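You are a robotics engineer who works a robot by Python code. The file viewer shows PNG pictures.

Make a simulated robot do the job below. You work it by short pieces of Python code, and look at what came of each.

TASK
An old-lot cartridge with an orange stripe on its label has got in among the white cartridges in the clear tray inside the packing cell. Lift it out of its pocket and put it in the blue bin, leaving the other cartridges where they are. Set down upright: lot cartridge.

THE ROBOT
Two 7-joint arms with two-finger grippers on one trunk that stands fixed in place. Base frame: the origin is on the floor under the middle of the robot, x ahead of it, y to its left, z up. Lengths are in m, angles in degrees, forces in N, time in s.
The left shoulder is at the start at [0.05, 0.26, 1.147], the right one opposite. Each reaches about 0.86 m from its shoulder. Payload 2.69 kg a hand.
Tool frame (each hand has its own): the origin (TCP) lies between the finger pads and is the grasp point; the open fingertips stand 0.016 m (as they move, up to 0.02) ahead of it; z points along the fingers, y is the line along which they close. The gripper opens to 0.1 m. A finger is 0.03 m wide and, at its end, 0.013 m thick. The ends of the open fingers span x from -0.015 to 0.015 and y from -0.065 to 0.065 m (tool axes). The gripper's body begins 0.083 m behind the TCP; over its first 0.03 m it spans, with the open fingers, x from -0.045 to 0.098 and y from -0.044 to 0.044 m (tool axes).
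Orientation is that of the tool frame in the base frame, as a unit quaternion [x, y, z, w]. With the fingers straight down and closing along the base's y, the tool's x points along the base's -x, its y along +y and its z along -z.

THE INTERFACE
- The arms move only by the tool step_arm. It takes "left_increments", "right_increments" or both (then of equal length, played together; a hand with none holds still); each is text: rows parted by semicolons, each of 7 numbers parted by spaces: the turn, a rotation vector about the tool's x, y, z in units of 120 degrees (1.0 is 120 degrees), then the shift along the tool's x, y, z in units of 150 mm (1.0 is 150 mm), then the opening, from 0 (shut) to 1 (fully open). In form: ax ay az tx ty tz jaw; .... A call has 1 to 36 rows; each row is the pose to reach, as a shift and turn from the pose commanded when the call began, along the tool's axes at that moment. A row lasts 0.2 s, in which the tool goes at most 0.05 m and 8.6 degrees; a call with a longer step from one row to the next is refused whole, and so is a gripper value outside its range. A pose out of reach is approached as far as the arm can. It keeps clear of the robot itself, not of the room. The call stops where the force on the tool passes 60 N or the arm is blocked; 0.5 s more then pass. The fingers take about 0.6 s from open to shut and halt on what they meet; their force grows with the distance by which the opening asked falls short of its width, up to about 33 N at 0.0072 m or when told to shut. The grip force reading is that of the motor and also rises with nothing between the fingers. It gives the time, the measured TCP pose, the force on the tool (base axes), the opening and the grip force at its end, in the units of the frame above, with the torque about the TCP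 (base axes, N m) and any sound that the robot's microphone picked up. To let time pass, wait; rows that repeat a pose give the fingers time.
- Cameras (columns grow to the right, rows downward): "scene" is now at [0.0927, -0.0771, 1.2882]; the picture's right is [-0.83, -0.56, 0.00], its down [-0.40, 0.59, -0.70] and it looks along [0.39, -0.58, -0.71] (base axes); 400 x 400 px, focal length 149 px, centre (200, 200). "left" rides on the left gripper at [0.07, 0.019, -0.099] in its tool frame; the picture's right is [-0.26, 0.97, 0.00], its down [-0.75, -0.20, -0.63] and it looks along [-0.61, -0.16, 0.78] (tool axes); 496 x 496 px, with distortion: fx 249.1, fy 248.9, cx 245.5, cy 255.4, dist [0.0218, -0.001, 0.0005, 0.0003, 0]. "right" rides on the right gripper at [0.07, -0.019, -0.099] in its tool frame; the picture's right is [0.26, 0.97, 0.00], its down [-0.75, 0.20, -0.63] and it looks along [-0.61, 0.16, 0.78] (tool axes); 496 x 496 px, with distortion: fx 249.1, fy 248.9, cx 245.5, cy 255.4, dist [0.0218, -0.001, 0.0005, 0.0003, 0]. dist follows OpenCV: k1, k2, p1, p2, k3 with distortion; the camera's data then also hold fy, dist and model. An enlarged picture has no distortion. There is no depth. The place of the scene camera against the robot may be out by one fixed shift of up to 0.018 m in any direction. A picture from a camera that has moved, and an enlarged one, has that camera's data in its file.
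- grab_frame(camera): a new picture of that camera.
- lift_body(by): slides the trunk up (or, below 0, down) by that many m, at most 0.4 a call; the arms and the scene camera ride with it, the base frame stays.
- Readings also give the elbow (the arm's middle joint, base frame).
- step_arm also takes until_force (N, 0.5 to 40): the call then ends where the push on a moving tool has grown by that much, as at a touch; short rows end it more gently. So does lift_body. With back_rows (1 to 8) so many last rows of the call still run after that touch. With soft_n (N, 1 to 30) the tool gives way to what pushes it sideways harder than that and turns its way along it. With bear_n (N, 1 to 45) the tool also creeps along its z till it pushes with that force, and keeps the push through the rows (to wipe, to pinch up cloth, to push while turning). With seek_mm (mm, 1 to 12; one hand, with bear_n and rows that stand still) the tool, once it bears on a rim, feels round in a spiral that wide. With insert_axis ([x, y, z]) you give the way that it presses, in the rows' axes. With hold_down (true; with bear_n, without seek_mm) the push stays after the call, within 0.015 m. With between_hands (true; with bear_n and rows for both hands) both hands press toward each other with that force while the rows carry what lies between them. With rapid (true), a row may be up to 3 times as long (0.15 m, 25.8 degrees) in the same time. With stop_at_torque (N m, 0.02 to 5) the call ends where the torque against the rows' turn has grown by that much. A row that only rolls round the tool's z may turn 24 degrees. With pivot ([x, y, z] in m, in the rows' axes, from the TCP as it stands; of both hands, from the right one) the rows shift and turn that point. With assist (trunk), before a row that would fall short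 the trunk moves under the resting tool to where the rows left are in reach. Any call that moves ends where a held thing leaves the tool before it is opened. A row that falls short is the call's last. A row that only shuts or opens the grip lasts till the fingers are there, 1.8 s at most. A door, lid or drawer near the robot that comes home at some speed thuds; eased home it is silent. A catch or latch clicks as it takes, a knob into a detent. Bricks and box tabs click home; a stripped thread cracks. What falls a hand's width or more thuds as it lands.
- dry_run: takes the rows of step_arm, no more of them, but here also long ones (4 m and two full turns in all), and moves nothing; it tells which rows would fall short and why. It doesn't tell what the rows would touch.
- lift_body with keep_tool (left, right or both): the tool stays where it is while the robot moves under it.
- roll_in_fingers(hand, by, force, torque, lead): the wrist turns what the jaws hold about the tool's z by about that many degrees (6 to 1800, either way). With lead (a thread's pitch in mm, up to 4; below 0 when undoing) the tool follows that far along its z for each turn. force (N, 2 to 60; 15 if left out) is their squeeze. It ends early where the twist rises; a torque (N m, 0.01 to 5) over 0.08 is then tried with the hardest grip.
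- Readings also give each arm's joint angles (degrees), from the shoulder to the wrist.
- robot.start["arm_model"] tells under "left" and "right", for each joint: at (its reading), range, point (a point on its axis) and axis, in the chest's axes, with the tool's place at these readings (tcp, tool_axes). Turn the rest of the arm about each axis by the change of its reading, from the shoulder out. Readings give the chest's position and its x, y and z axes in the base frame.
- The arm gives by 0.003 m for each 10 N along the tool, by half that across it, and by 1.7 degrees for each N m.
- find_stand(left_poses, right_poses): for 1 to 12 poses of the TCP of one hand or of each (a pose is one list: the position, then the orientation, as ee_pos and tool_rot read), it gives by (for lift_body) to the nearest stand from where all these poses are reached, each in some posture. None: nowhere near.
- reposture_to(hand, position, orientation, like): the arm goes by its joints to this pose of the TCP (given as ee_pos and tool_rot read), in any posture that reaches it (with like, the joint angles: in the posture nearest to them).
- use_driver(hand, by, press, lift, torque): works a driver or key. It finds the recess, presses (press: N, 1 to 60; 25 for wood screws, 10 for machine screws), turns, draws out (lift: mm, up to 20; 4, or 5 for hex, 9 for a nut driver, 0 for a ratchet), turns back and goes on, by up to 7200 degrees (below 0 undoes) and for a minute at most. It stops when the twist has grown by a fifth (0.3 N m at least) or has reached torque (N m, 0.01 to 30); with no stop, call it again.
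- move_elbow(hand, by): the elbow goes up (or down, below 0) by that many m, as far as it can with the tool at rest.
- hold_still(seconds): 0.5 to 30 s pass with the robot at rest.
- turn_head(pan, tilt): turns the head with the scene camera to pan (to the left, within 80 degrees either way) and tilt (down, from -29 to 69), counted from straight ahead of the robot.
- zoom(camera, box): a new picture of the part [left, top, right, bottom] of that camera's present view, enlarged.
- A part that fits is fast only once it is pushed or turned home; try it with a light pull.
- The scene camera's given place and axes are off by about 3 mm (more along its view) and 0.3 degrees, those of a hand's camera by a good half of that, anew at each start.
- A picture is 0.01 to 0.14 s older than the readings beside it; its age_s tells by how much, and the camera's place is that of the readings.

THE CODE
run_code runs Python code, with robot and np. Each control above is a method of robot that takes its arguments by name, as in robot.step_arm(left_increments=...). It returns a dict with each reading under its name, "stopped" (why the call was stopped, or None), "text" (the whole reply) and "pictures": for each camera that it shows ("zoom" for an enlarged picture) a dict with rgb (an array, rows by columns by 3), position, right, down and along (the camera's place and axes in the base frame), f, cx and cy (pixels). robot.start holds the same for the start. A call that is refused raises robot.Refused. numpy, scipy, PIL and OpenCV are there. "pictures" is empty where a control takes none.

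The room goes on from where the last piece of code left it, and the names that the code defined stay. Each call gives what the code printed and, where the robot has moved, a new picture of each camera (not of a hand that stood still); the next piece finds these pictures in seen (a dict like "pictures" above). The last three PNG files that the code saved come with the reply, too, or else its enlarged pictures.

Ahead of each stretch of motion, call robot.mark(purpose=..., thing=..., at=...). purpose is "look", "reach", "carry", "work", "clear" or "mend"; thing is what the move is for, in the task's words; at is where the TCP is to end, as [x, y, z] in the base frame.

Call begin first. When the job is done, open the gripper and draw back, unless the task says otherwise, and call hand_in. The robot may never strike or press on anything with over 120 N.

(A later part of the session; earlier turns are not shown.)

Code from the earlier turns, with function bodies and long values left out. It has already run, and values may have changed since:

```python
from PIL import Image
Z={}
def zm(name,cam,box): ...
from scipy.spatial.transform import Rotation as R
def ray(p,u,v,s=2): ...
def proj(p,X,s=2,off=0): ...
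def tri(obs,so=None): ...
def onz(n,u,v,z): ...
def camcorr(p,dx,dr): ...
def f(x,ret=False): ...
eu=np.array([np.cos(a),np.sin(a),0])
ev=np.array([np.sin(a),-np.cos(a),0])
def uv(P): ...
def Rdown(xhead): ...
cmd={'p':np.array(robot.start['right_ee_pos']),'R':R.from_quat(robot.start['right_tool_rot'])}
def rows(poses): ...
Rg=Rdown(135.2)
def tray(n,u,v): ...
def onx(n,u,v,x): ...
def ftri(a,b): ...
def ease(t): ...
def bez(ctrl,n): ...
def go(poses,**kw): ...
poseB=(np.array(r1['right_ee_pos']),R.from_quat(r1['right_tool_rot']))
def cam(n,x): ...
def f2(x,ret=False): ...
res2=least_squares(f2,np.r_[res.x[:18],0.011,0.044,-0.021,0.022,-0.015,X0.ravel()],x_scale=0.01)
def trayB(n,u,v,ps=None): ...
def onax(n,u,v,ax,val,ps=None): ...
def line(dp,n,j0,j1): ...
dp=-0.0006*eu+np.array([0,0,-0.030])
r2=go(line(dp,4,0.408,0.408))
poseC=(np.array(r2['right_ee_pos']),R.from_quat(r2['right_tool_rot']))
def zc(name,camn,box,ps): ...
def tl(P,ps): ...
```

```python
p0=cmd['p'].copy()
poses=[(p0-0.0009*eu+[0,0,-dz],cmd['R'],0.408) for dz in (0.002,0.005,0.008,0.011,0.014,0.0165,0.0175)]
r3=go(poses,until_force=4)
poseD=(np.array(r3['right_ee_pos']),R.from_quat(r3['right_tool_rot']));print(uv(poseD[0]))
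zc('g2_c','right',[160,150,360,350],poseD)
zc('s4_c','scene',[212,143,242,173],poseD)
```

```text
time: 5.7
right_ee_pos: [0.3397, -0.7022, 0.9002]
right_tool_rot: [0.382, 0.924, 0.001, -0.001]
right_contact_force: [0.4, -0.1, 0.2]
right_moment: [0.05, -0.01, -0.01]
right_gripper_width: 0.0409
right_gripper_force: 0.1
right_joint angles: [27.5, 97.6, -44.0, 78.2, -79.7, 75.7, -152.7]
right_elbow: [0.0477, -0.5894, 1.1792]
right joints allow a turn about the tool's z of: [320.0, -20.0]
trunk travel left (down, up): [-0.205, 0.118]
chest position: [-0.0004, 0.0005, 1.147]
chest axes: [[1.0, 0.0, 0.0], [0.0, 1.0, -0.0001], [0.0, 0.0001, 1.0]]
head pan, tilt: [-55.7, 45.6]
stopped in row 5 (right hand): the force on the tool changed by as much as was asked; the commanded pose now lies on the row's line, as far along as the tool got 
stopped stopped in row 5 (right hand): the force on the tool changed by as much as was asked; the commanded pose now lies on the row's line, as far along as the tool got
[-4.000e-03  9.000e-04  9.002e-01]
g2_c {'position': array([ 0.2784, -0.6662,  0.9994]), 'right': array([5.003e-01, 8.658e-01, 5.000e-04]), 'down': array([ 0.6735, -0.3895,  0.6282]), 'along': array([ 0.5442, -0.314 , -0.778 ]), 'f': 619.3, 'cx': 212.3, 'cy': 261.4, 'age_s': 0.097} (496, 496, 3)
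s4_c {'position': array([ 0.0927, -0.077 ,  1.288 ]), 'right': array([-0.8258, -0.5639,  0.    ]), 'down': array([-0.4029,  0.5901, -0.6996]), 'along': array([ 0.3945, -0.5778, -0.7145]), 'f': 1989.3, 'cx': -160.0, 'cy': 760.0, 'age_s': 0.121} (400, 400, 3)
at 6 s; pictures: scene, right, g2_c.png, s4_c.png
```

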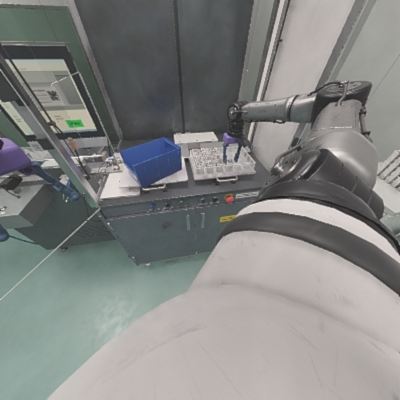

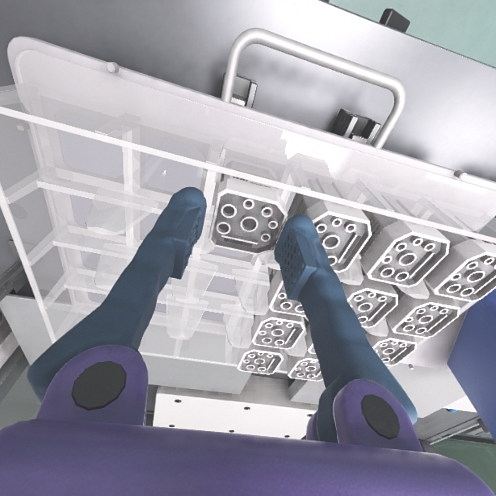

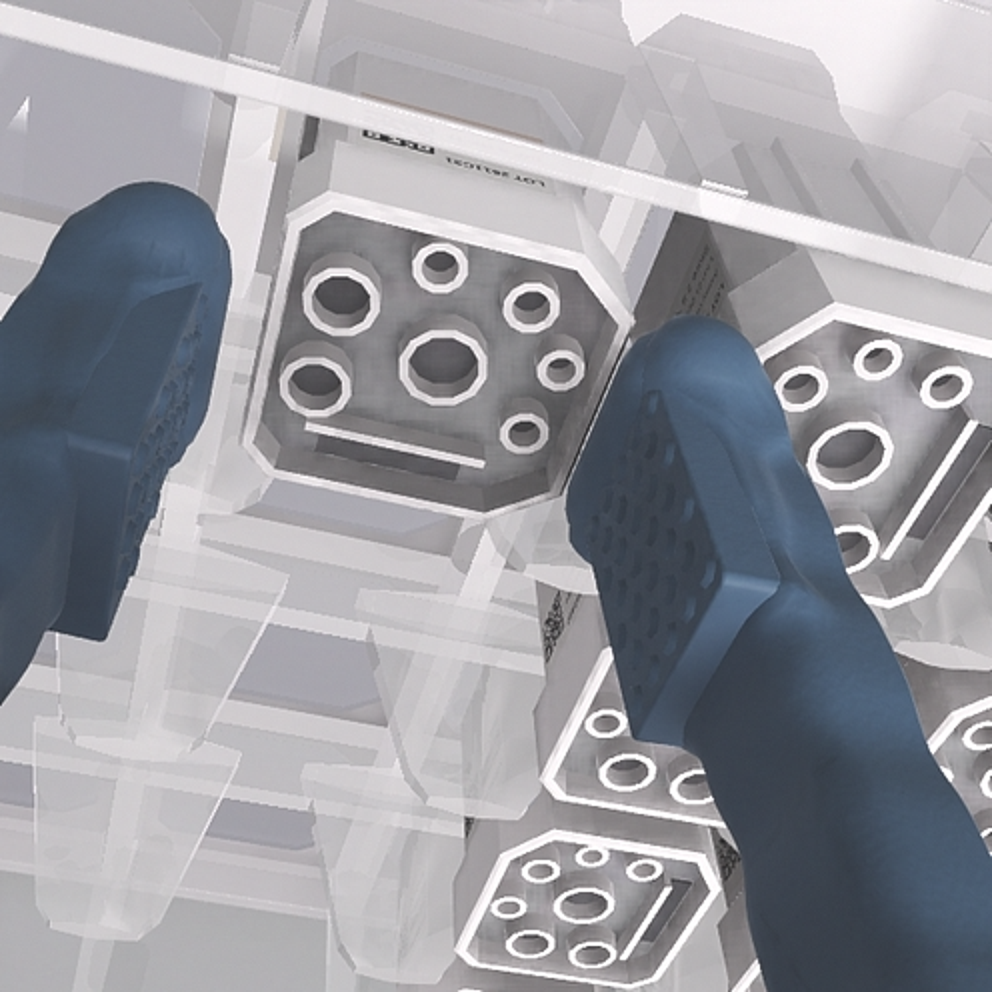

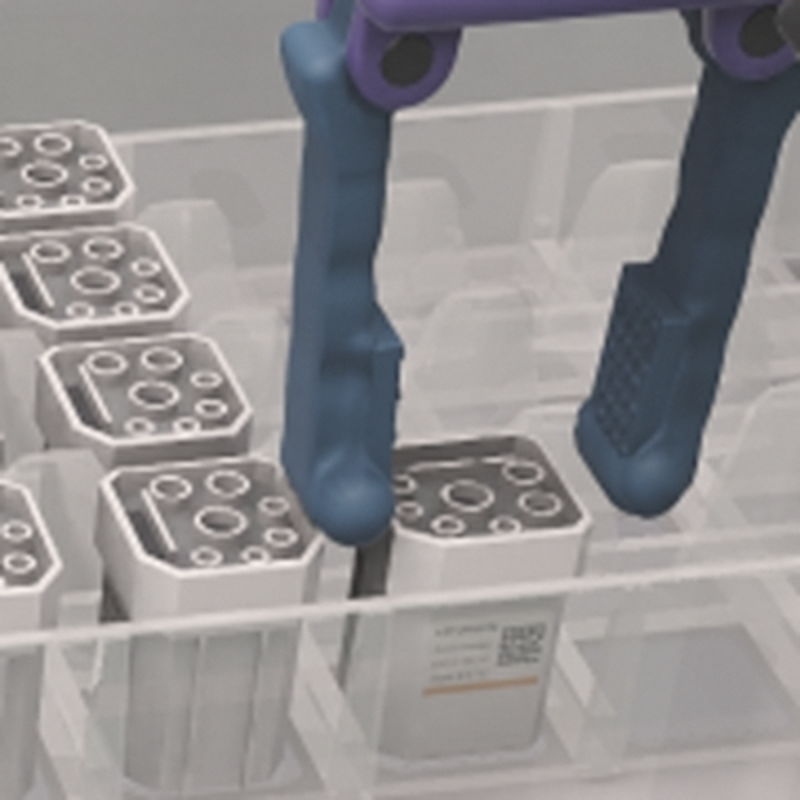

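```python
# camera fixed in tool frame from pose B calibration
camB={k:(poseB[1].inv().apply(Z['h_f'][k]-(poseB[0] if k=='position' else 0))) for k in ('position','right','down','along')}
def tcam(n): q=dict(Z[n]);q.update(camB);return q
def ont(n,u,v,ax,val):
    o,d=ray(tcam(n),u,v);return (o+d*(val-o[ax])/d[ax]).round(4)
for zz in (0.018,0.019,0.020):
    print(zz,[ont('g2_c',*p,2,zz)[:2] for p in [(286,215),(243,441),(636,324),(562,495),(758,350)]])
print([ont('g_c',*p,2,0.0232)[:2] for p in [(278,190),(236,411),(613,299),(542,465),(730,322)]])
for zz in (0.0135,0.016,0.018): print([ont('g2_c',*p,2,zz) for p in [(232,262),(205,380),(568,495),(620,360)]])
zc('g3','right',[255,195,340,280],poseD)
a_=Z['s3_c']['rgb'].astype(int);b_=Z['s4_c']['rgb'].astype(int)
Image.fromarray(np.clip(128+3*(a_-b_),0,255).astype('uint8')).resize((800,800)).save('diff.png')
zc('g4','right',[155,175,240,260],poseD)
```

```text
0.018 [array([ 0.0138, -0.0171]), array([-0.0147, -0.0166]), array([0.0111, 0.0215]), array([-0.0128,  0.0213]), array([0.0115, 0.0355])]
0.019 [array([ 0.0133, -0.0171]), array([-0.0155, -0.0166]), array([0.0106, 0.0219]), array([-0.0135,  0.0216]), array([0.011, 0.036])]
0.02 [array([ 0.0129, -0.0171]), array([-0.0162, -0.0166]), array([0.0101, 0.0222]), array([-0.0142,  0.022 ]), array([0.0105, 0.0364])]
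[array([ 0.0139, -0.0184]), array([-0.0144, -0.0181]), array([0.0108, 0.0197]), array([-0.0127,  0.0192]), array([0.0114, 0.0333])]
[array([ 0.0097, -0.0213,  0.0135]), array([-0.0047, -0.0219,  0.0135]), array([-0.0095,  0.0205,  0.0135]), array([0.0089, 0.0199, 0.0135])]
[array([ 0.0084, -0.0214,  0.016 ]), array([-0.0063, -0.022 ,  0.016 ]), array([-0.0112,  0.0213,  0.016 ]), array([0.0075, 0.0208, 0.016 ])]
[array([ 0.0073, -0.0215,  0.018 ]), array([-0.0077, -0.0221,  0.018 ]), array([-0.0126,  0.022 ,  0.018 ]), array([0.0064, 0.0214, 0.018 ])]
g3 {'position': array([ 0.2784, -0.6662,  0.9994]), 'right': array([5.003e-01, 8.658e-01, 5.000e-04]), 'down': array([ 0.6735, -0.3895,  0.6282]), 'along': array([ 0.5442, -0.314 , -0.778 ]), 'f': 1453.6, 'cx': -54.6, 'cy': 352.3, 'age_s': 0.097} (496, 496, 3)
g4 {'position': array([ 0.2784, -0.6662,  0.9994]), 'right': array([5.003e-01, 8.658e-01, 5.000e-04]), 'down': array([ 0.6735, -0.3895,  0.6282]), 'along': array([ 0.5442, -0.314 , -0.778 ]), 'f': 1454.9, 'cx': 527.6, 'cy': 469.1, 'age_s': 0.097} (496, 496, 3)
at 6 s; pictures: g3.png, diff.png, g4.png
```

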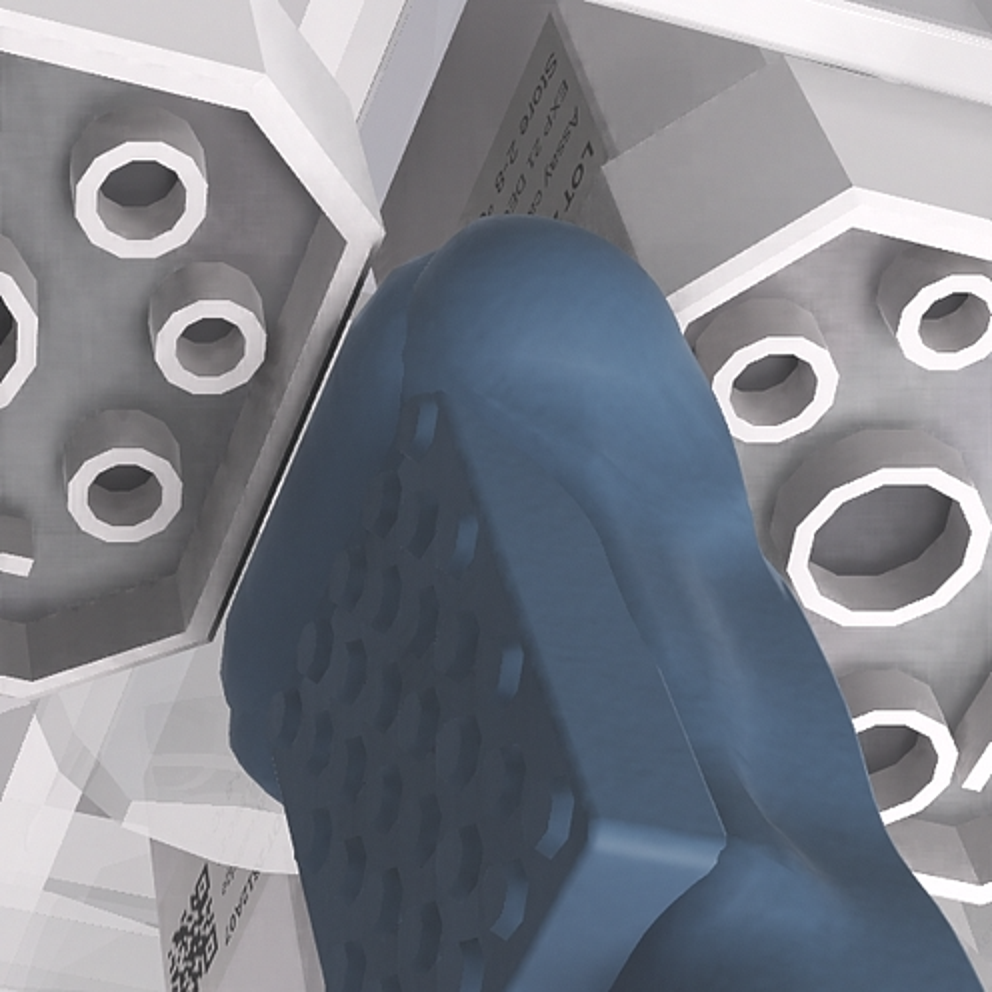

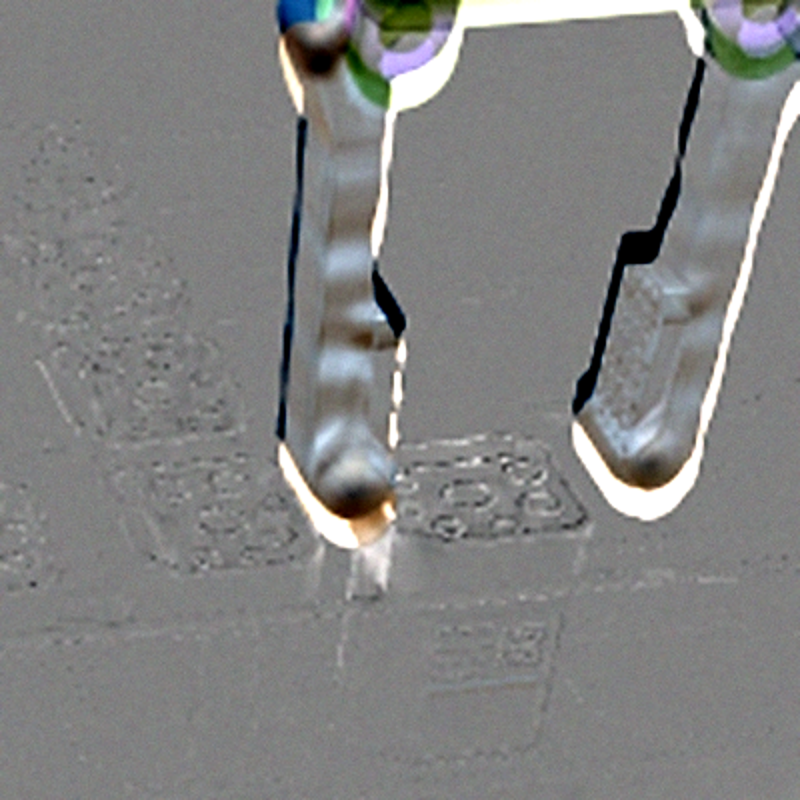

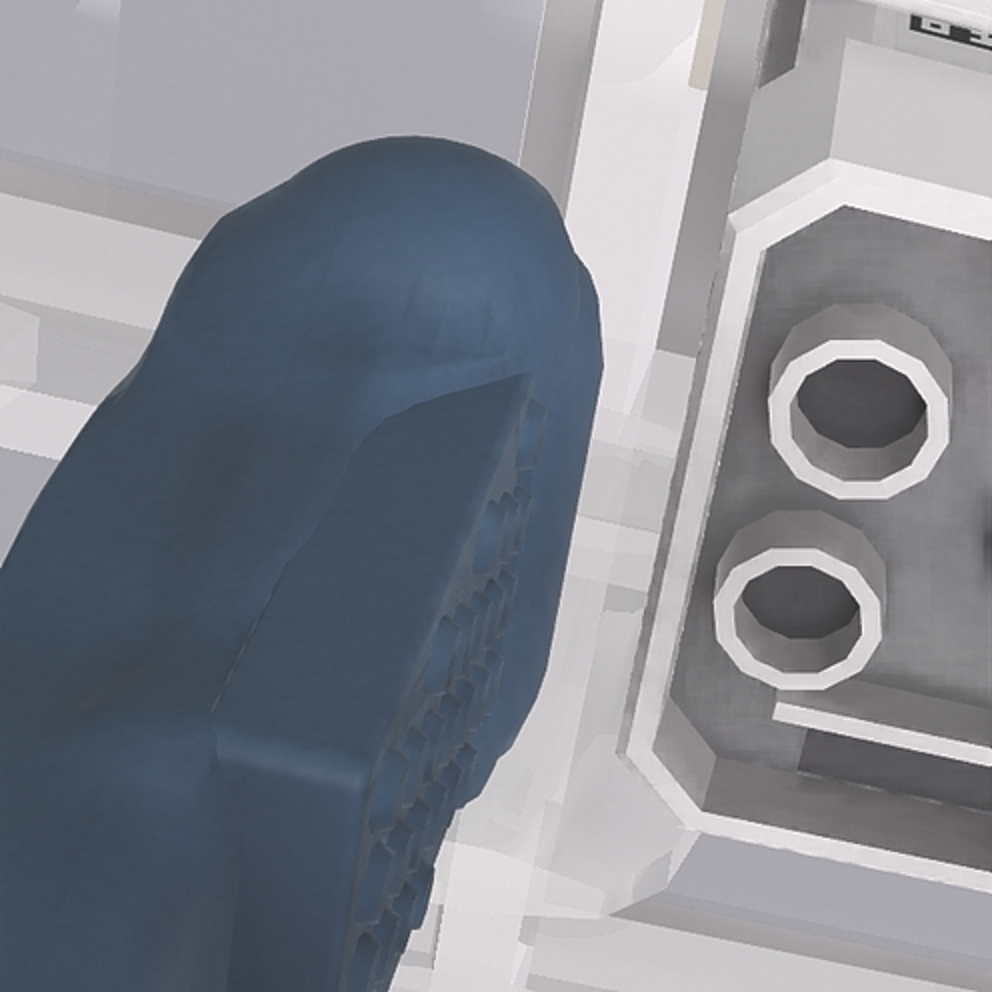

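```python
cmd['R']=Rg
p0=cmd['p'].copy()
poses=[(p0+0.0015*eu-0.0003*ev+[0,0,-dz],cmd['R'],0.408) for dz in (-0.0006,0.001,0.004,0.007,0.010,0.012,0.013)]
r4=go(poses,until_force=4)
poseE=(np.array(r4['right_ee_pos']),R.from_quat(r4['right_tool_rot']));print(uv(poseE[0]))
zc('g5_c','right',[160,150,360,350],poseE)
zc('s5_c','scene',[212,143,242,173],poseE)
```

```text
time: 7.1
right_ee_pos: [0.3393, -0.6996, 0.8986]
right_tool_rot: [0.382, 0.924, 0.001, -0.001]
right_contact_force: [-0.3, 0.1, 0.5]
right_moment: [0.01, 0.0, 0.03]
right_gripper_width: 0.0409
right_gripper_force: 0.1
right_joint angles: [27.4, 97.6, -43.9, 78.4, -79.8, 75.6, -152.4]
right_elbow: [0.0477, -0.5894, 1.1792]
right joints allow a turn about the tool's z of: [320.0, -20.0]
trunk travel left (down, up): [-0.205, 0.118]
chest position: [-0.0005, 0.0005, 1.147]
chest axes: [[1.0, 0.0, 0.0001], [0.0, 1.0, -0.0002], [-0.0001, 0.0002, 1.0]]
head pan, tilt: [-55.7, 45.6]
stopped in row 4 (right hand): the force on the tool changed by as much as was asked; the commanded pose now lies on the row's line, as far along as the tool got 
stopped stopped in row 4 (right hand): the force on the tool changed by as much as was asked; the commanded pose now lies on the row's line, as far along as the tool got
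[-0.0025 -0.0013  0.8986]
g5_c {'position': array([ 0.279 , -0.6628,  0.9981]), 'right': array([0.4993, 0.8665, 0.0015]), 'down': array([ 0.6727, -0.3886,  0.6297]), 'along': array([ 0.5462, -0.3133, -0.7768]), 'f': 619.3, 'cx': 212.3, 'cy': 261.4, 'age_s': 0.097} (496, 496, 3)
s5_c {'position': array([ 0.0926, -0.077 ,  1.288 ]), 'right': array([-0.8258, -0.5639,  0.    ]), 'down': array([-0.4029,  0.59  , -0.6997]), 'along': array([ 0.3945, -0.5778, -0.7145]), 'f': 1989.3, 'cx': -160.0, 'cy': 760.0, 'age_s': 0.121} (400, 400, 3)
at 7 s; pictures: scene, g5_c.png, s5_c.png
```

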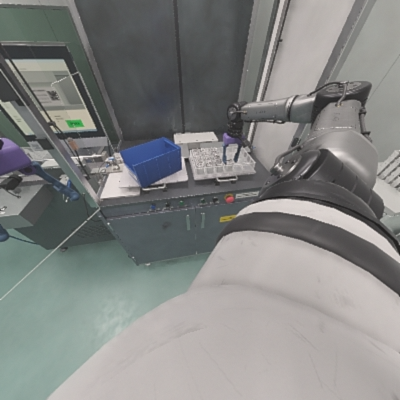

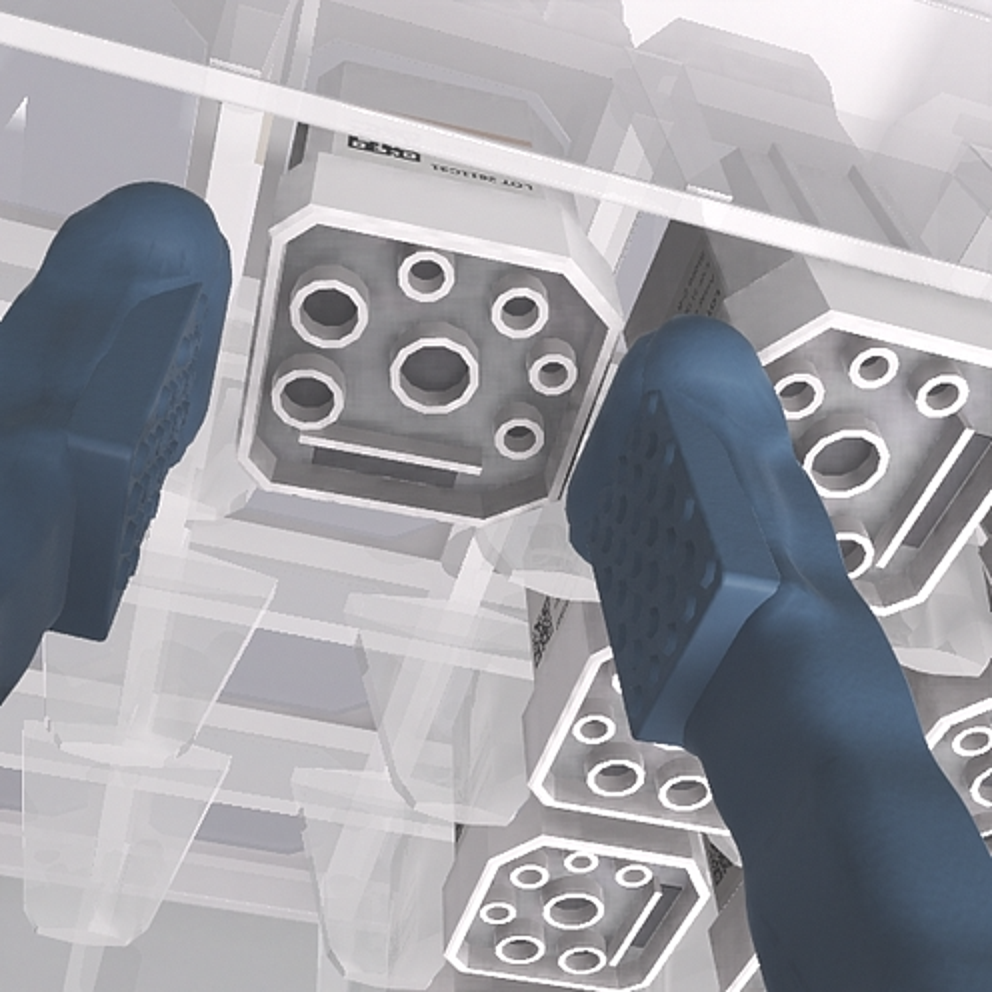

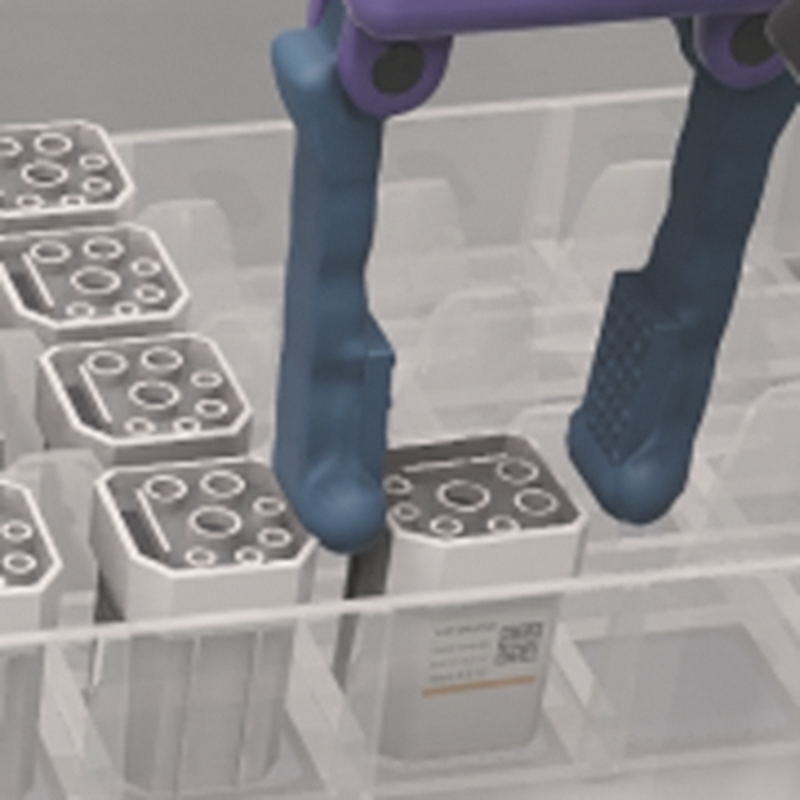

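```python
zc('g6','right',[255,195,340,280],poseE)
a_=Z['s4_c']['rgb'].astype(int);b_=Z['s5_c']['rgb'].astype(int)
Image.fromarray(np.clip(128+3*(a_-b_),0,255).astype('uint8')).resize((800,800)).save('diff.png')
zc('g7','right',[280,130,450,300],poseE)
for zz in (0.017,):
    print(zz,[ont('g5_c',*p,2,zz)[:2] for p in [(270,229),(237,456),(623,326),(558,500),(757,355)]])
```

```text
g6 {'position': array([ 0.279 , -0.6628,  0.9981]), 'right': array([0.4993, 0.8665, 0.0015]), 'down': array([ 0.6727, -0.3886,  0.6297]), 'along': array([ 0.5462, -0.3133, -0.7768]), 'f': 1453.6, 'cx': -54.6, 'cy': 352.3, 'age_s': 0.097} (496, 496, 3)
g7 {'position': array([ 0.279 , -0.6628,  0.9981]), 'right': array([0.4993, 0.8665, 0.0015]), 'down': array([ 0.6727, -0.3886,  0.6297]), 'along': array([ 0.5462, -0.3133, -0.7768]), 'f': 729.2, 'cx': -97.3, 'cy': 365.5, 'age_s': 0.097} (496, 496, 3)
0.017 [array([ 0.0124, -0.0183]), array([-0.0163, -0.0169]), array([0.011 , 0.0199]), array([-0.0129,  0.0208]), array([0.0114, 0.0352])]
at 7 s; pictures: g6.png, diff.png, g7.png
```

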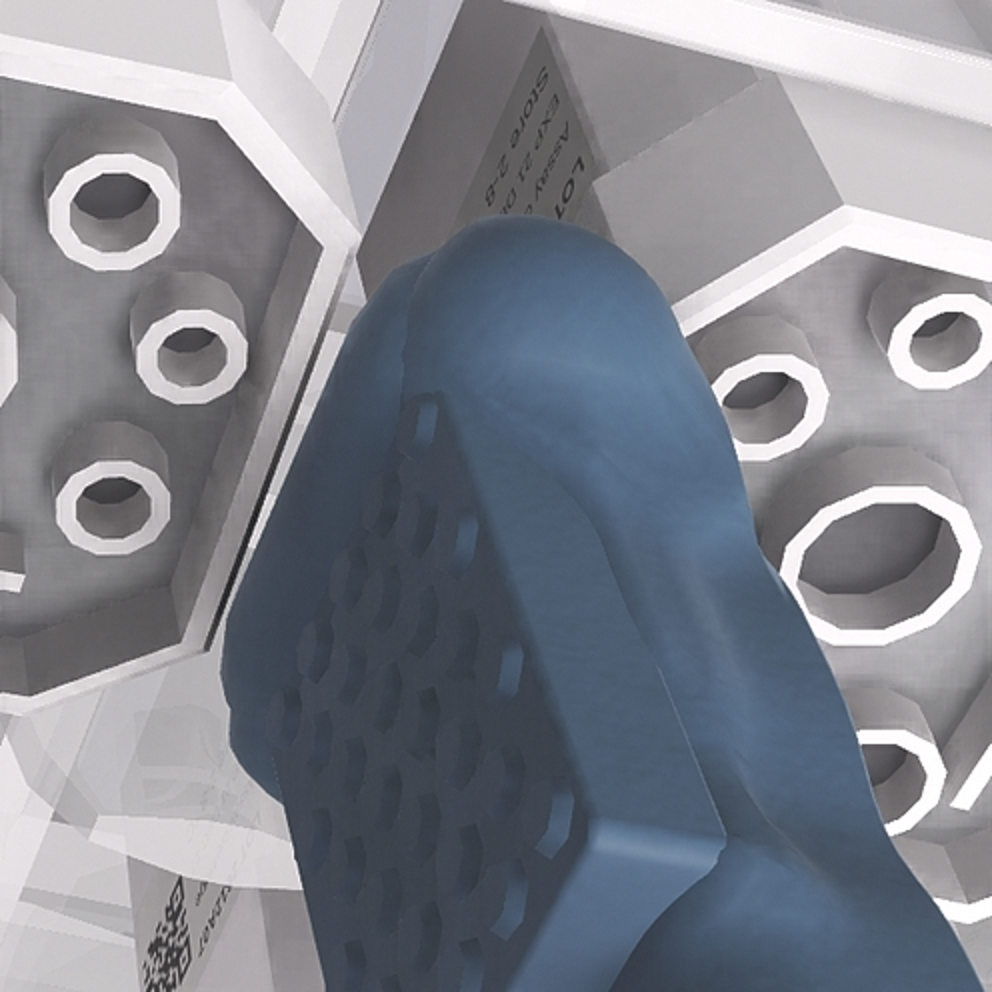

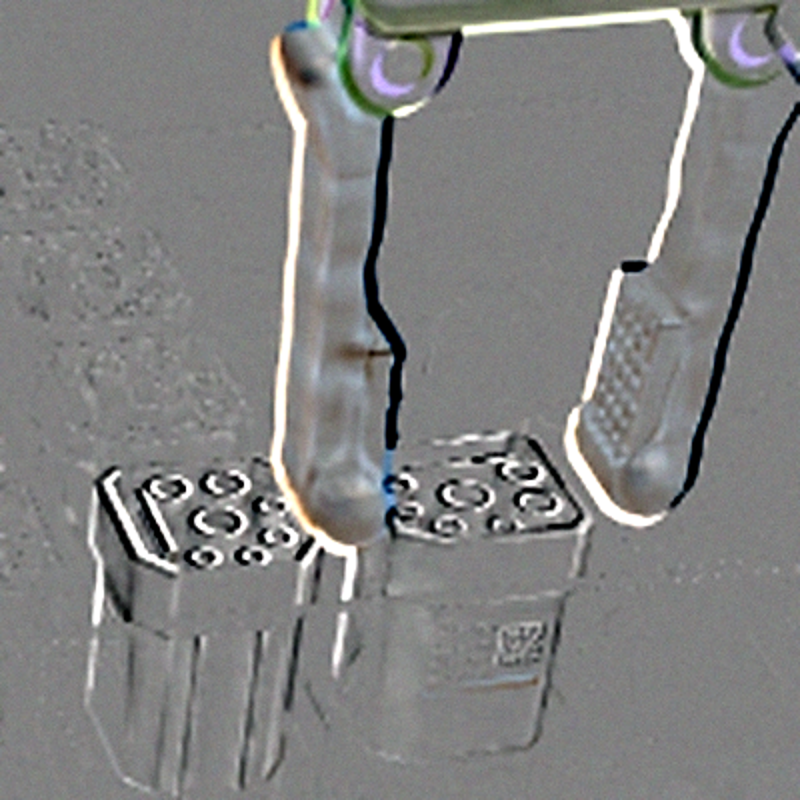

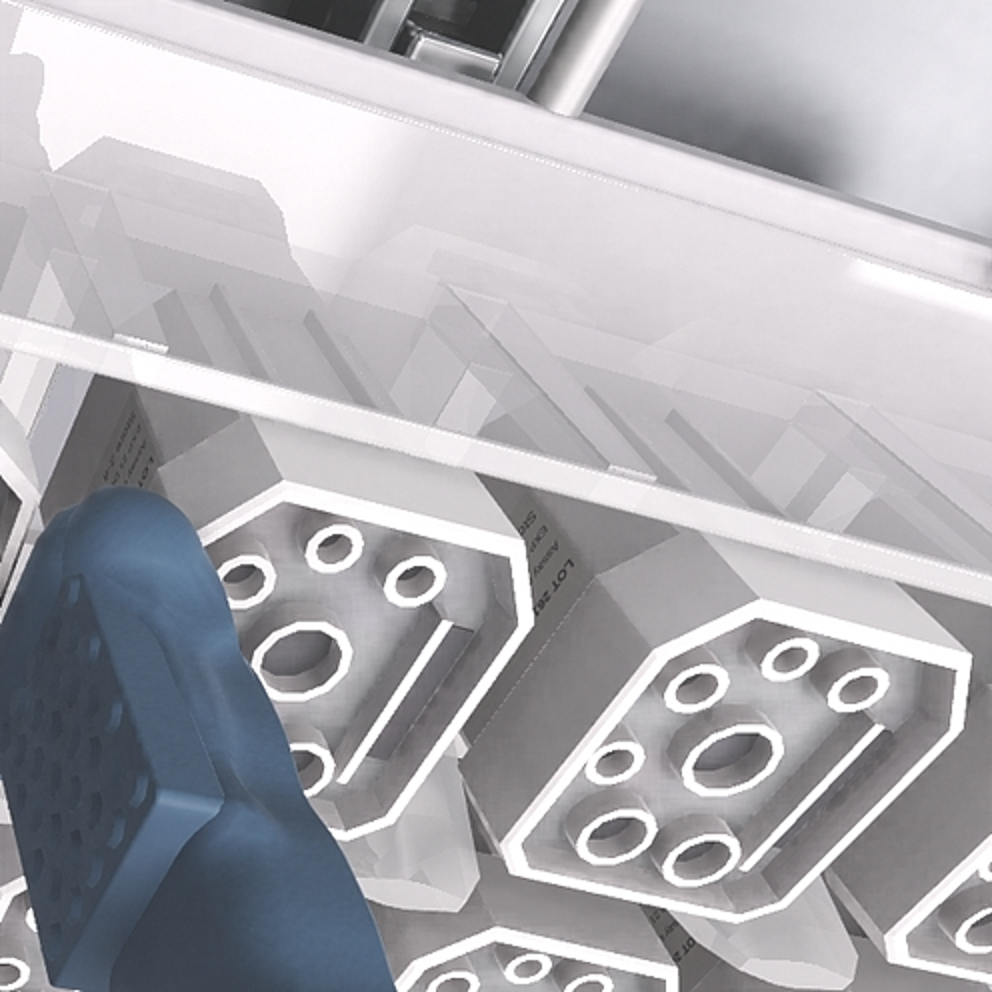

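```python
cmd['R']=Rg
p0=cmd['p'].copy()
poses=[(p0+[0,0,0.0005],Rg,0.408),(p0+[0,0,0.0005],Rg,0.455)]+[(p0+[0,0,-dz],Rg,0.455) for dz in (0.001,0.0035,0.0065,0.009,0.0108,0.0115)]
r5=go(poses,until_force=5)
poseF=(np.array(r5['right_ee_pos']),R.from_quat(r5['right_tool_rot']));print(uv(poseF[0]))
zc('g8_c','right',[160,150,360,350],poseF)
zc('s6_c','scene',[212,143,242,173],poseF)
```

```text
time: 9.0
right_ee_pos: [0.3416, -0.6998, 0.896]
right_tool_rot: [0.381, 0.924, 0.002, 0.001]
right_contact_force: [0.4, 0.9, 3.3]
right_moment: [0.08, -0.07, 0.01]
right_gripper_width: 0.0461
right_gripper_force: 0.1
right_joint angles: [27.3, 97.2, -44.0, 78.1, -79.8, 75.4, -152.6]
right_elbow: [0.0495, -0.5896, 1.1799]
right joints allow a turn about the tool's z of: [320.0, -20.0]
trunk travel left (down, up): [-0.205, 0.118]
chest position: [-0.0005, 0.0006, 1.1471]
chest axes: [[1.0, 0.0, 0.0001], [0.0, 1.0, -0.0003], [-0.0001, 0.0003, 1.0]]
head pan, tilt: [-55.7, 45.6]
stopped in row 6 (right hand): the force on the tool changed by as much as was asked; the commanded pose now lies on the row's line, as far along as the tool got 
stopped stopped in row 6 (right hand): the force on the tool changed by as much as was asked; the commanded pose now lies on the row's line, as far along as the tool got
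[-1.00e-03  5.00e-04  8.96e-01]
g8_c {'position': array([ 0.2789, -0.6643,  0.9973]), 'right': array([0.5001, 0.8659, 0.0037]), 'down': array([ 0.6707, -0.3902,  0.6308]), 'along': array([ 0.5477, -0.3129, -0.776 ]), 'f': 619.3, 'cx': 212.3, 'cy': 261.4, 'age_s': 0.116} (496, 496, 3)
s6_c {'position': array([ 0.0926, -0.0769,  1.288 ]), 'right': array([-0.8258, -0.5639,  0.    ]), 'down': array([-0.4029,  0.59  , -0.6997]), 'along': array([ 0.3945, -0.5779, -0.7144]), 'f': 1989.3, 'cx': -160.0, 'cy': 760.0, 'age_s': 0.107} (400, 400, 3)
at 9 s; pictures: scene, right, g8_c.png, s6_c.png
```

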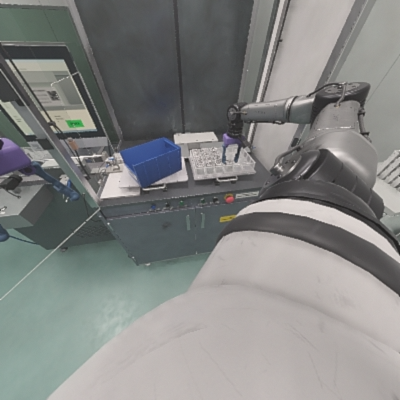

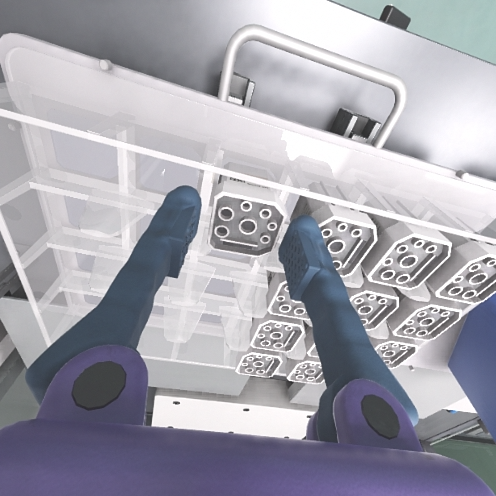

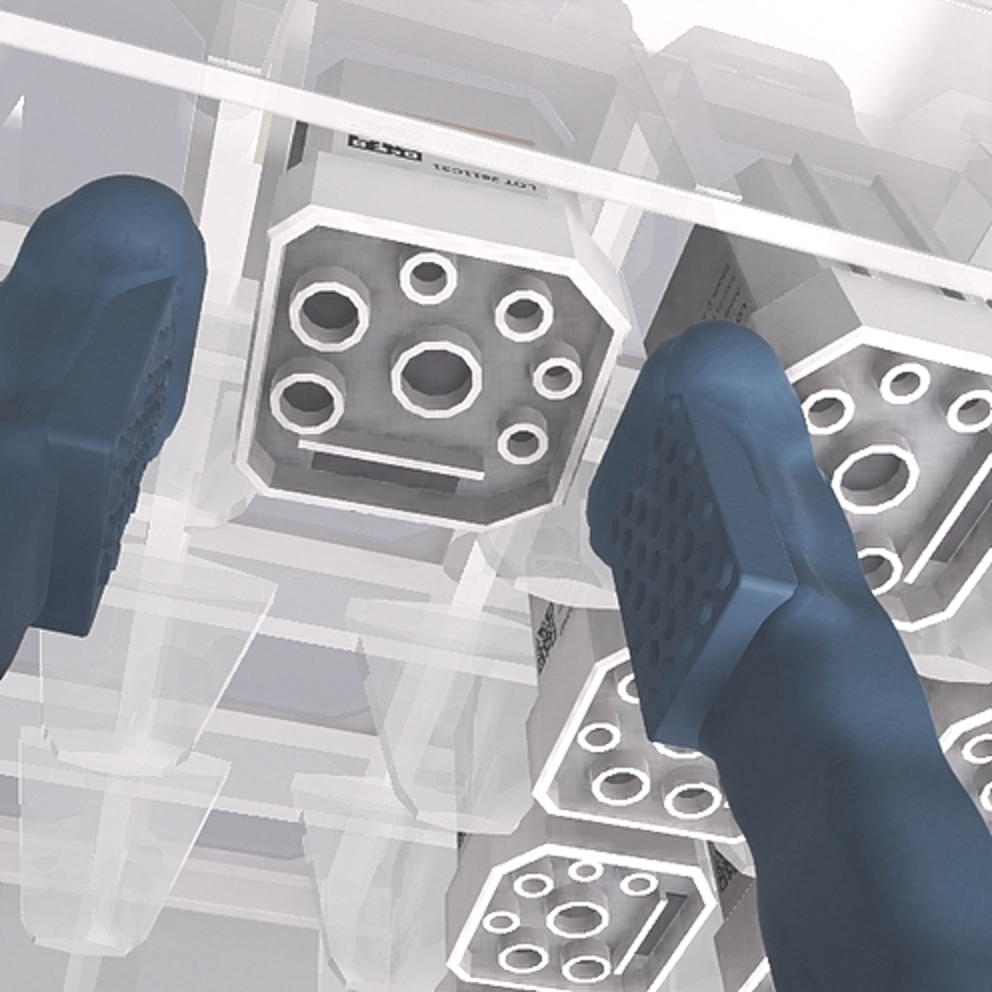

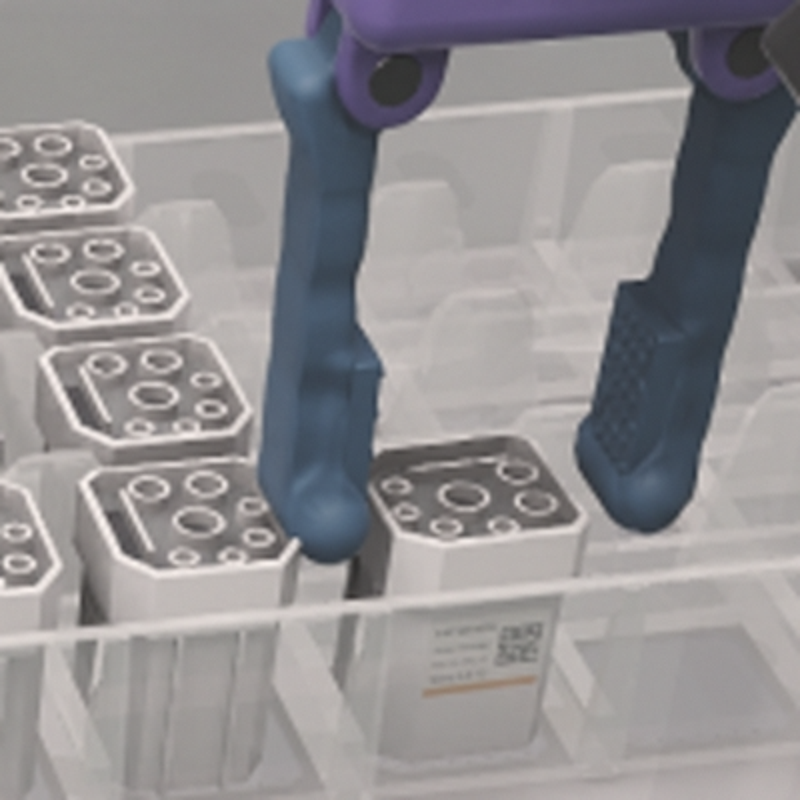

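```python
for zz in (0.014,0.015,0.016):
    print(zz,[ont('g8_c',*p,2,zz)[:2] for p in [(269,230),(235,461),(631,329),(564,506),(787,372)]], ont('g8_c',577,918,2,zz)[:2]-ont('g8_c',436,379,2,zz)[:2])
print(ont('g5_c',573,910,2,.017)[:2]-ont('g5_c',435,375,2,.017)[:2], ont('g5_c',573,910,2,.017), ont('g8_c',577,918,2,0.015))
zc('g9','right',[255,195,340,280],poseF)
```

```text
0.014 [array([ 0.0138, -0.0184]), array([-0.0148, -0.0171]), array([0.0124, 0.0199]), array([-0.0115,  0.0207]), array([0.0117, 0.0378])] [-0.0902  0.0474]
0.015 [array([ 0.0133, -0.0184]), array([-0.0155, -0.0171]), array([0.0119, 0.0202]), array([-0.0122,  0.0211]), array([0.0112, 0.0383])] [-0.091   0.0478]
0.016 [array([ 0.0128, -0.0184]), array([-0.0163, -0.0171]), array([0.0114, 0.0206]), array([-0.0129,  0.0214]), array([0.0107, 0.0388])] [-0.0918  0.0482]
[-0.0911  0.0475] [-0.0911  0.0497  0.017 ] [-0.0902  0.0499  0.015 ]
g9 {'position': array([ 0.2789, -0.6643,  0.9973]), 'right': array([0.5001, 0.8659, 0.0037]), 'down': array([ 0.6707, -0.3902,  0.6308]), 'along': array([ 0.5477, -0.3129, -0.776 ]), 'f': 1453.6, 'cx': -54.6, 'cy': 352.3, 'age_s': 0.116} (496, 496, 3)
at 9 s; pictures: g9.png
```

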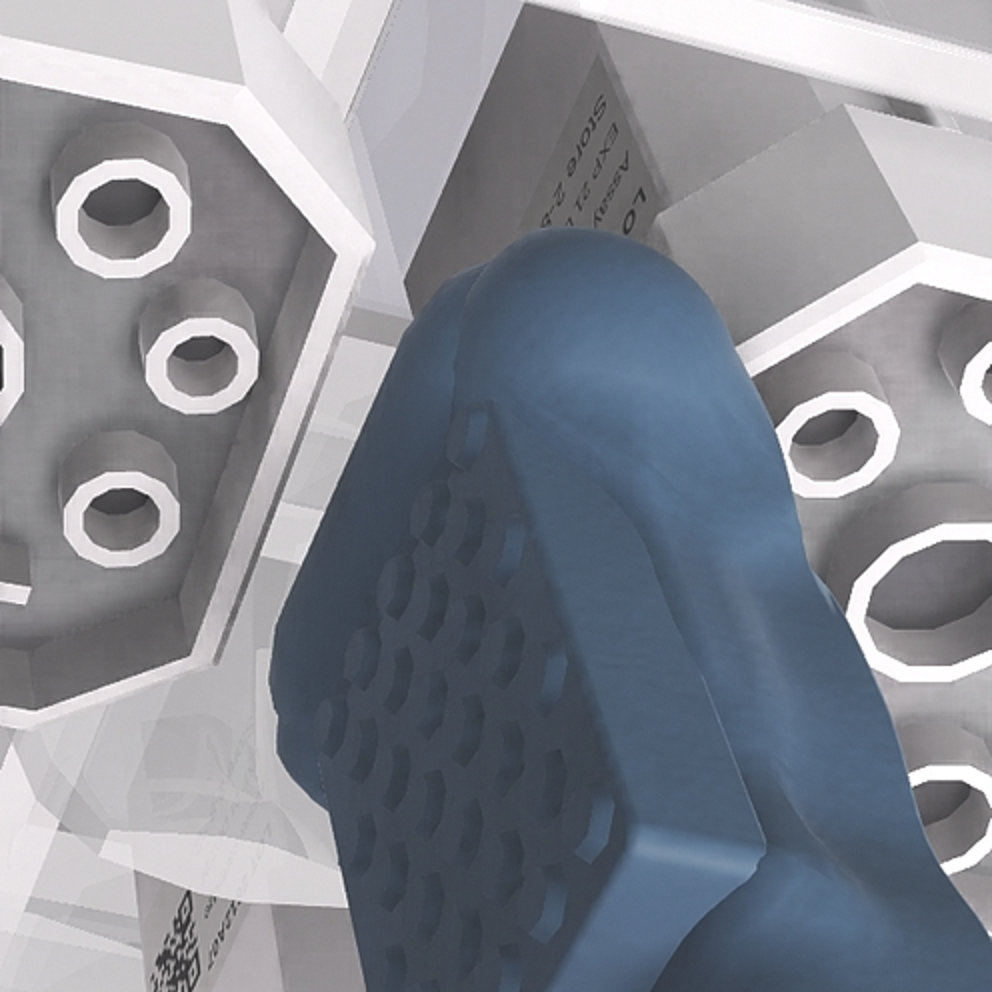

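```python
for i in range(3):
    g=robot.grab_frame(camera='right'); print({k:v for k,v in g.items() if k!='pictures'})
```

```text
{'stopped': None, 'text': 'taken', 'taken': ''}
{'stopped': None, 'text': 'taken', 'taken': ''}
{'stopped': None, 'text': 'taken', 'taken': ''}
at 9 s; pictures: none, as the robot has not moved
```

```python
cmd['R']=Rg
p0=cmd['p'].copy()
poses=[(p0-0.0004*eu+[0,0,0.0012],Rg,0.455)]+[(p0-0.0011*eu+[0,0,-dz],Rg,0.455) for dz in (-0.001,0.001,0.0035,0.006,0.0078,0.0085)]
r6=go(poses,until_force=4)
poseG=(np.array(r6['right_ee_pos']),R.from_quat(r6['right_tool_rot']));print(uv(poseG[0]))
zc('g10_c','right',[160,150,360,350],poseG)
zc('s7_c','scene',[212,143,242,173],poseG)
```

```text
time: 10.5
right_ee_pos: [0.3404, -0.7007, 0.8966]
right_tool_rot: [0.381, 0.924, 0.001, 0.0]
right_contact_force: [-0.6, 0.1, 0.8]
right_moment: [0.05, -0.05, 0.03]
right_gripper_width: 0.0461
right_gripper_force: 0.1
right_joint angles: [27.2, 97.4, -44.0, 78.1, -79.8, 75.3, -152.7]
right_elbow: [0.0502, -0.5891, 1.1791]
right joints allow a turn about the tool's z of: [320.0, -20.0]
trunk travel left (down, up): [-0.205, 0.118]
chest position: [-0.0005, 0.0006, 1.147]
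chest axes: [[1.0, 0.0, 0.0001], [0.0, 1.0, -0.0002], [-0.0001, 0.0002, 1.0]]
head pan, tilt: [-55.7, 45.6]
stopped in row 5 (right hand): the force on the tool changed by as much as was asked; the commanded pose now lies on the row's line, as far along as the tool got 
stopped stopped in row 5 (right hand): the force on the tool changed by as much as was asked; the commanded pose now lies on the row's line, as far along as the tool got
[-2.500e-03  3.000e-04  8.966e-01]
g10_c {'position': array([ 0.2788, -0.6661,  0.9966]), 'right': array([0.4997, 0.8662, 0.0022]), 'down': array([ 0.6727, -0.3897,  0.629 ]), 'along': array([ 0.5456, -0.3128, -0.7774]), 'f': 619.3, 'cx': 212.3, 'cy': 261.4, 'age_s': 0.096} (496, 496, 3)
s7_c {'position': array([ 0.0926, -0.0769,  1.288 ]), 'right': array([-0.8258, -0.5639,  0.    ]), 'down': array([-0.4029,  0.59  , -0.6997]), 'along': array([ 0.3945, -0.5778, -0.7145]), 'f': 1989.3, 'cx': -160.0, 'cy': 760.0, 'age_s': 0.12} (400, 400, 3)
at 10 s; pictures: scene, g10_c.png, s7_c.png
```

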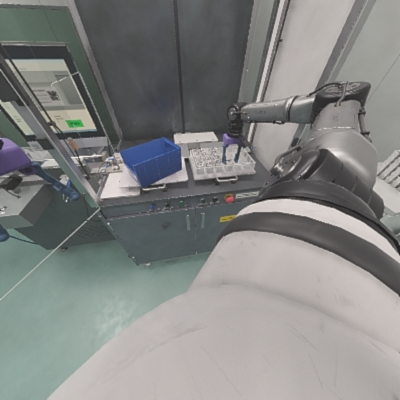

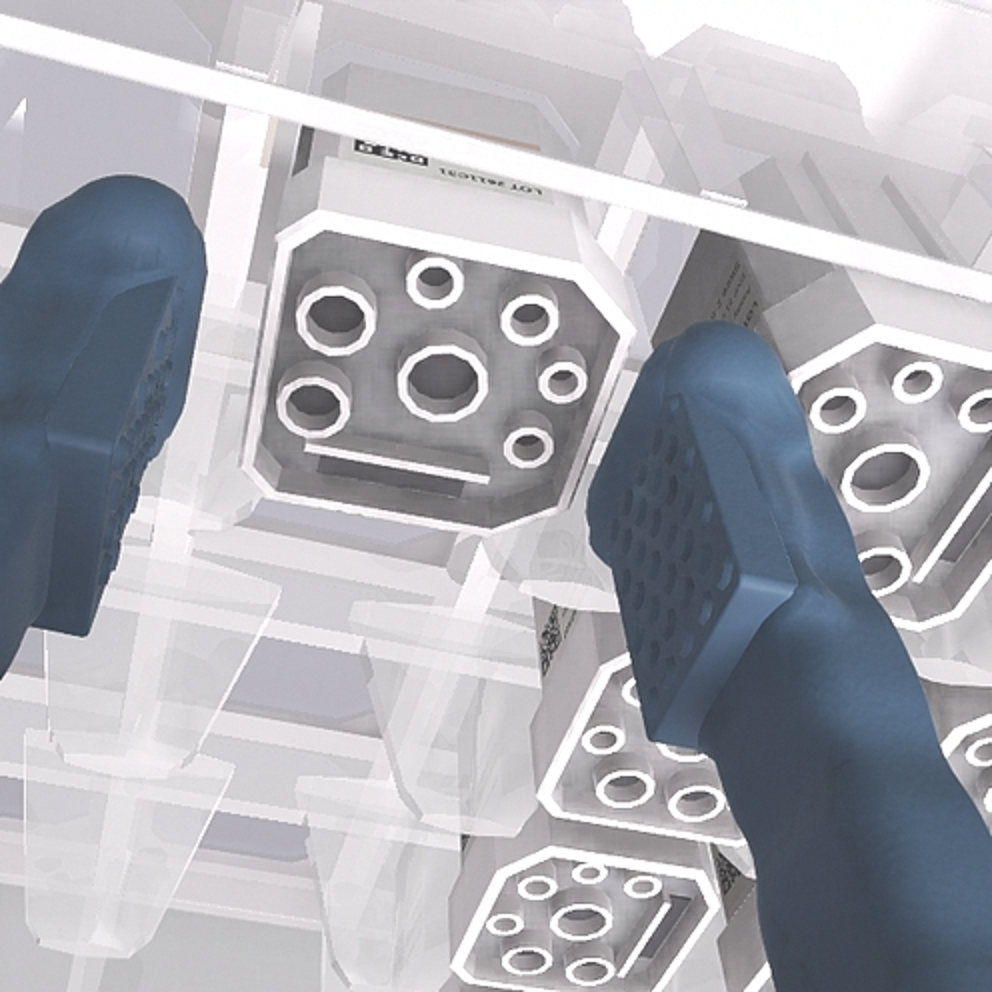

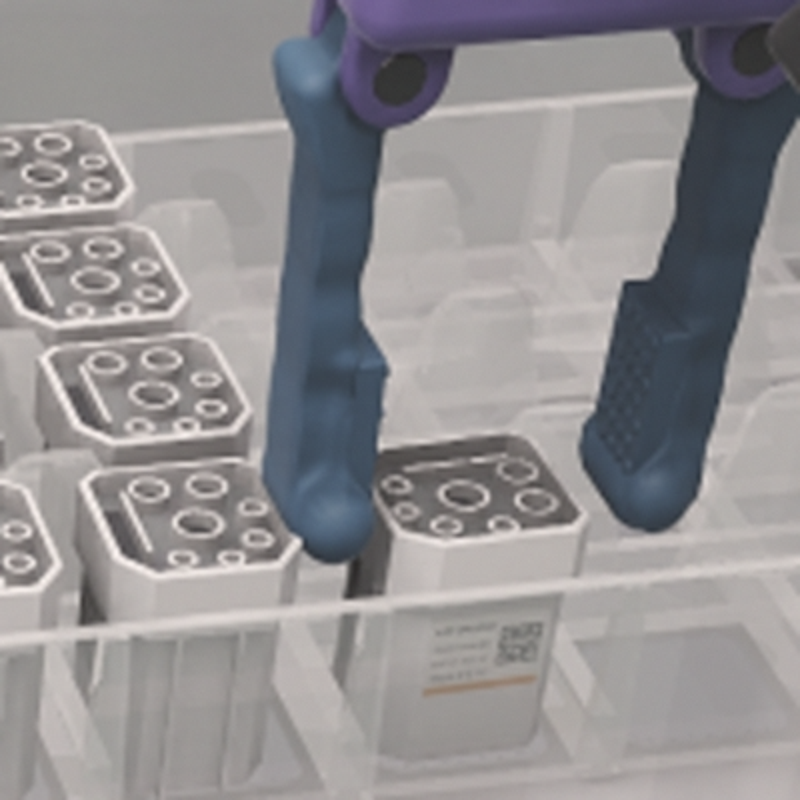

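```python
cmd['R']=Rg
p0=cmd['p'].copy()
poses=[(p0+0.0004*eu+[0,0,0.0003],Rg,0.42),(p0+0.0014*eu+[0,0,0.0003],Rg,0.38),(p0+0.0018*eu+[0,0,0.0002],Rg,0.342),(p0+0.0018*eu+[0,0,0.0002],Rg,0.342)]
r7=go(poses)
poseH=(np.array(r7['right_ee_pos']),R.from_quat(r7['right_tool_rot']));print(uv(poseH[0]))
zc('g11_c','right',[160,150,360,350],poseH)
zc('s8_c','scene',[212,143,242,173],poseH)
```

```text
time: 11.5
right_ee_pos: [0.3416, -0.6994, 0.9009]
right_tool_rot: [0.382, 0.924, 0.003, 0.003]
right_contact_force: [0.2, 0.3, 8.9]
right_moment: [0.1, -0.12, 0.0]
right_gripper_width: 0.0328
right_gripper_force: 0.0
right_joint angles: [27.4, 97.6, -43.8, 78.2, -79.3, 75.4, -152.8]
right_elbow: [0.0457, -0.5917, 1.1778]
right joints allow a turn about the tool's z of: [320.0, -20.0]
trunk travel left (down, up): [-0.205, 0.118]
chest position: [0.001, 0.0008, 1.147]
chest axes: [[1.0, 0.0, 0.0006], [0.0, 1.0, -0.0009], [-0.0006, 0.0009, 1.0]]
head pan, tilt: [-55.7, 45.6] 
stopped None
[-7.000e-04  2.000e-04  9.009e-01]
g11_c {'position': array([ 0.2782, -0.6646,  1.001 ]), 'right': array([0.4988, 0.8667, 0.0084]), 'down': array([ 0.6679, -0.3906,  0.6336]), 'along': array([ 0.5523, -0.3104, -0.7736]), 'f': 619.3, 'cx': 212.3, 'cy': 261.4, 'age_s': 0.095} (496, 496, 3)
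s8_c {'position': array([ 0.0921, -0.0762,  1.2883]), 'right': array([-0.8259, -0.5639,  0.    ]), 'down': array([-0.4025,  0.5895, -0.7003]), 'along': array([ 0.3949, -0.5784, -0.7138]), 'f': 1989.3, 'cx': -160.0, 'cy': 760.0, 'age_s': 0.119} (400, 400, 3)
at 11 s; pictures: scene, right, g11_c.png, s8_c.png
```

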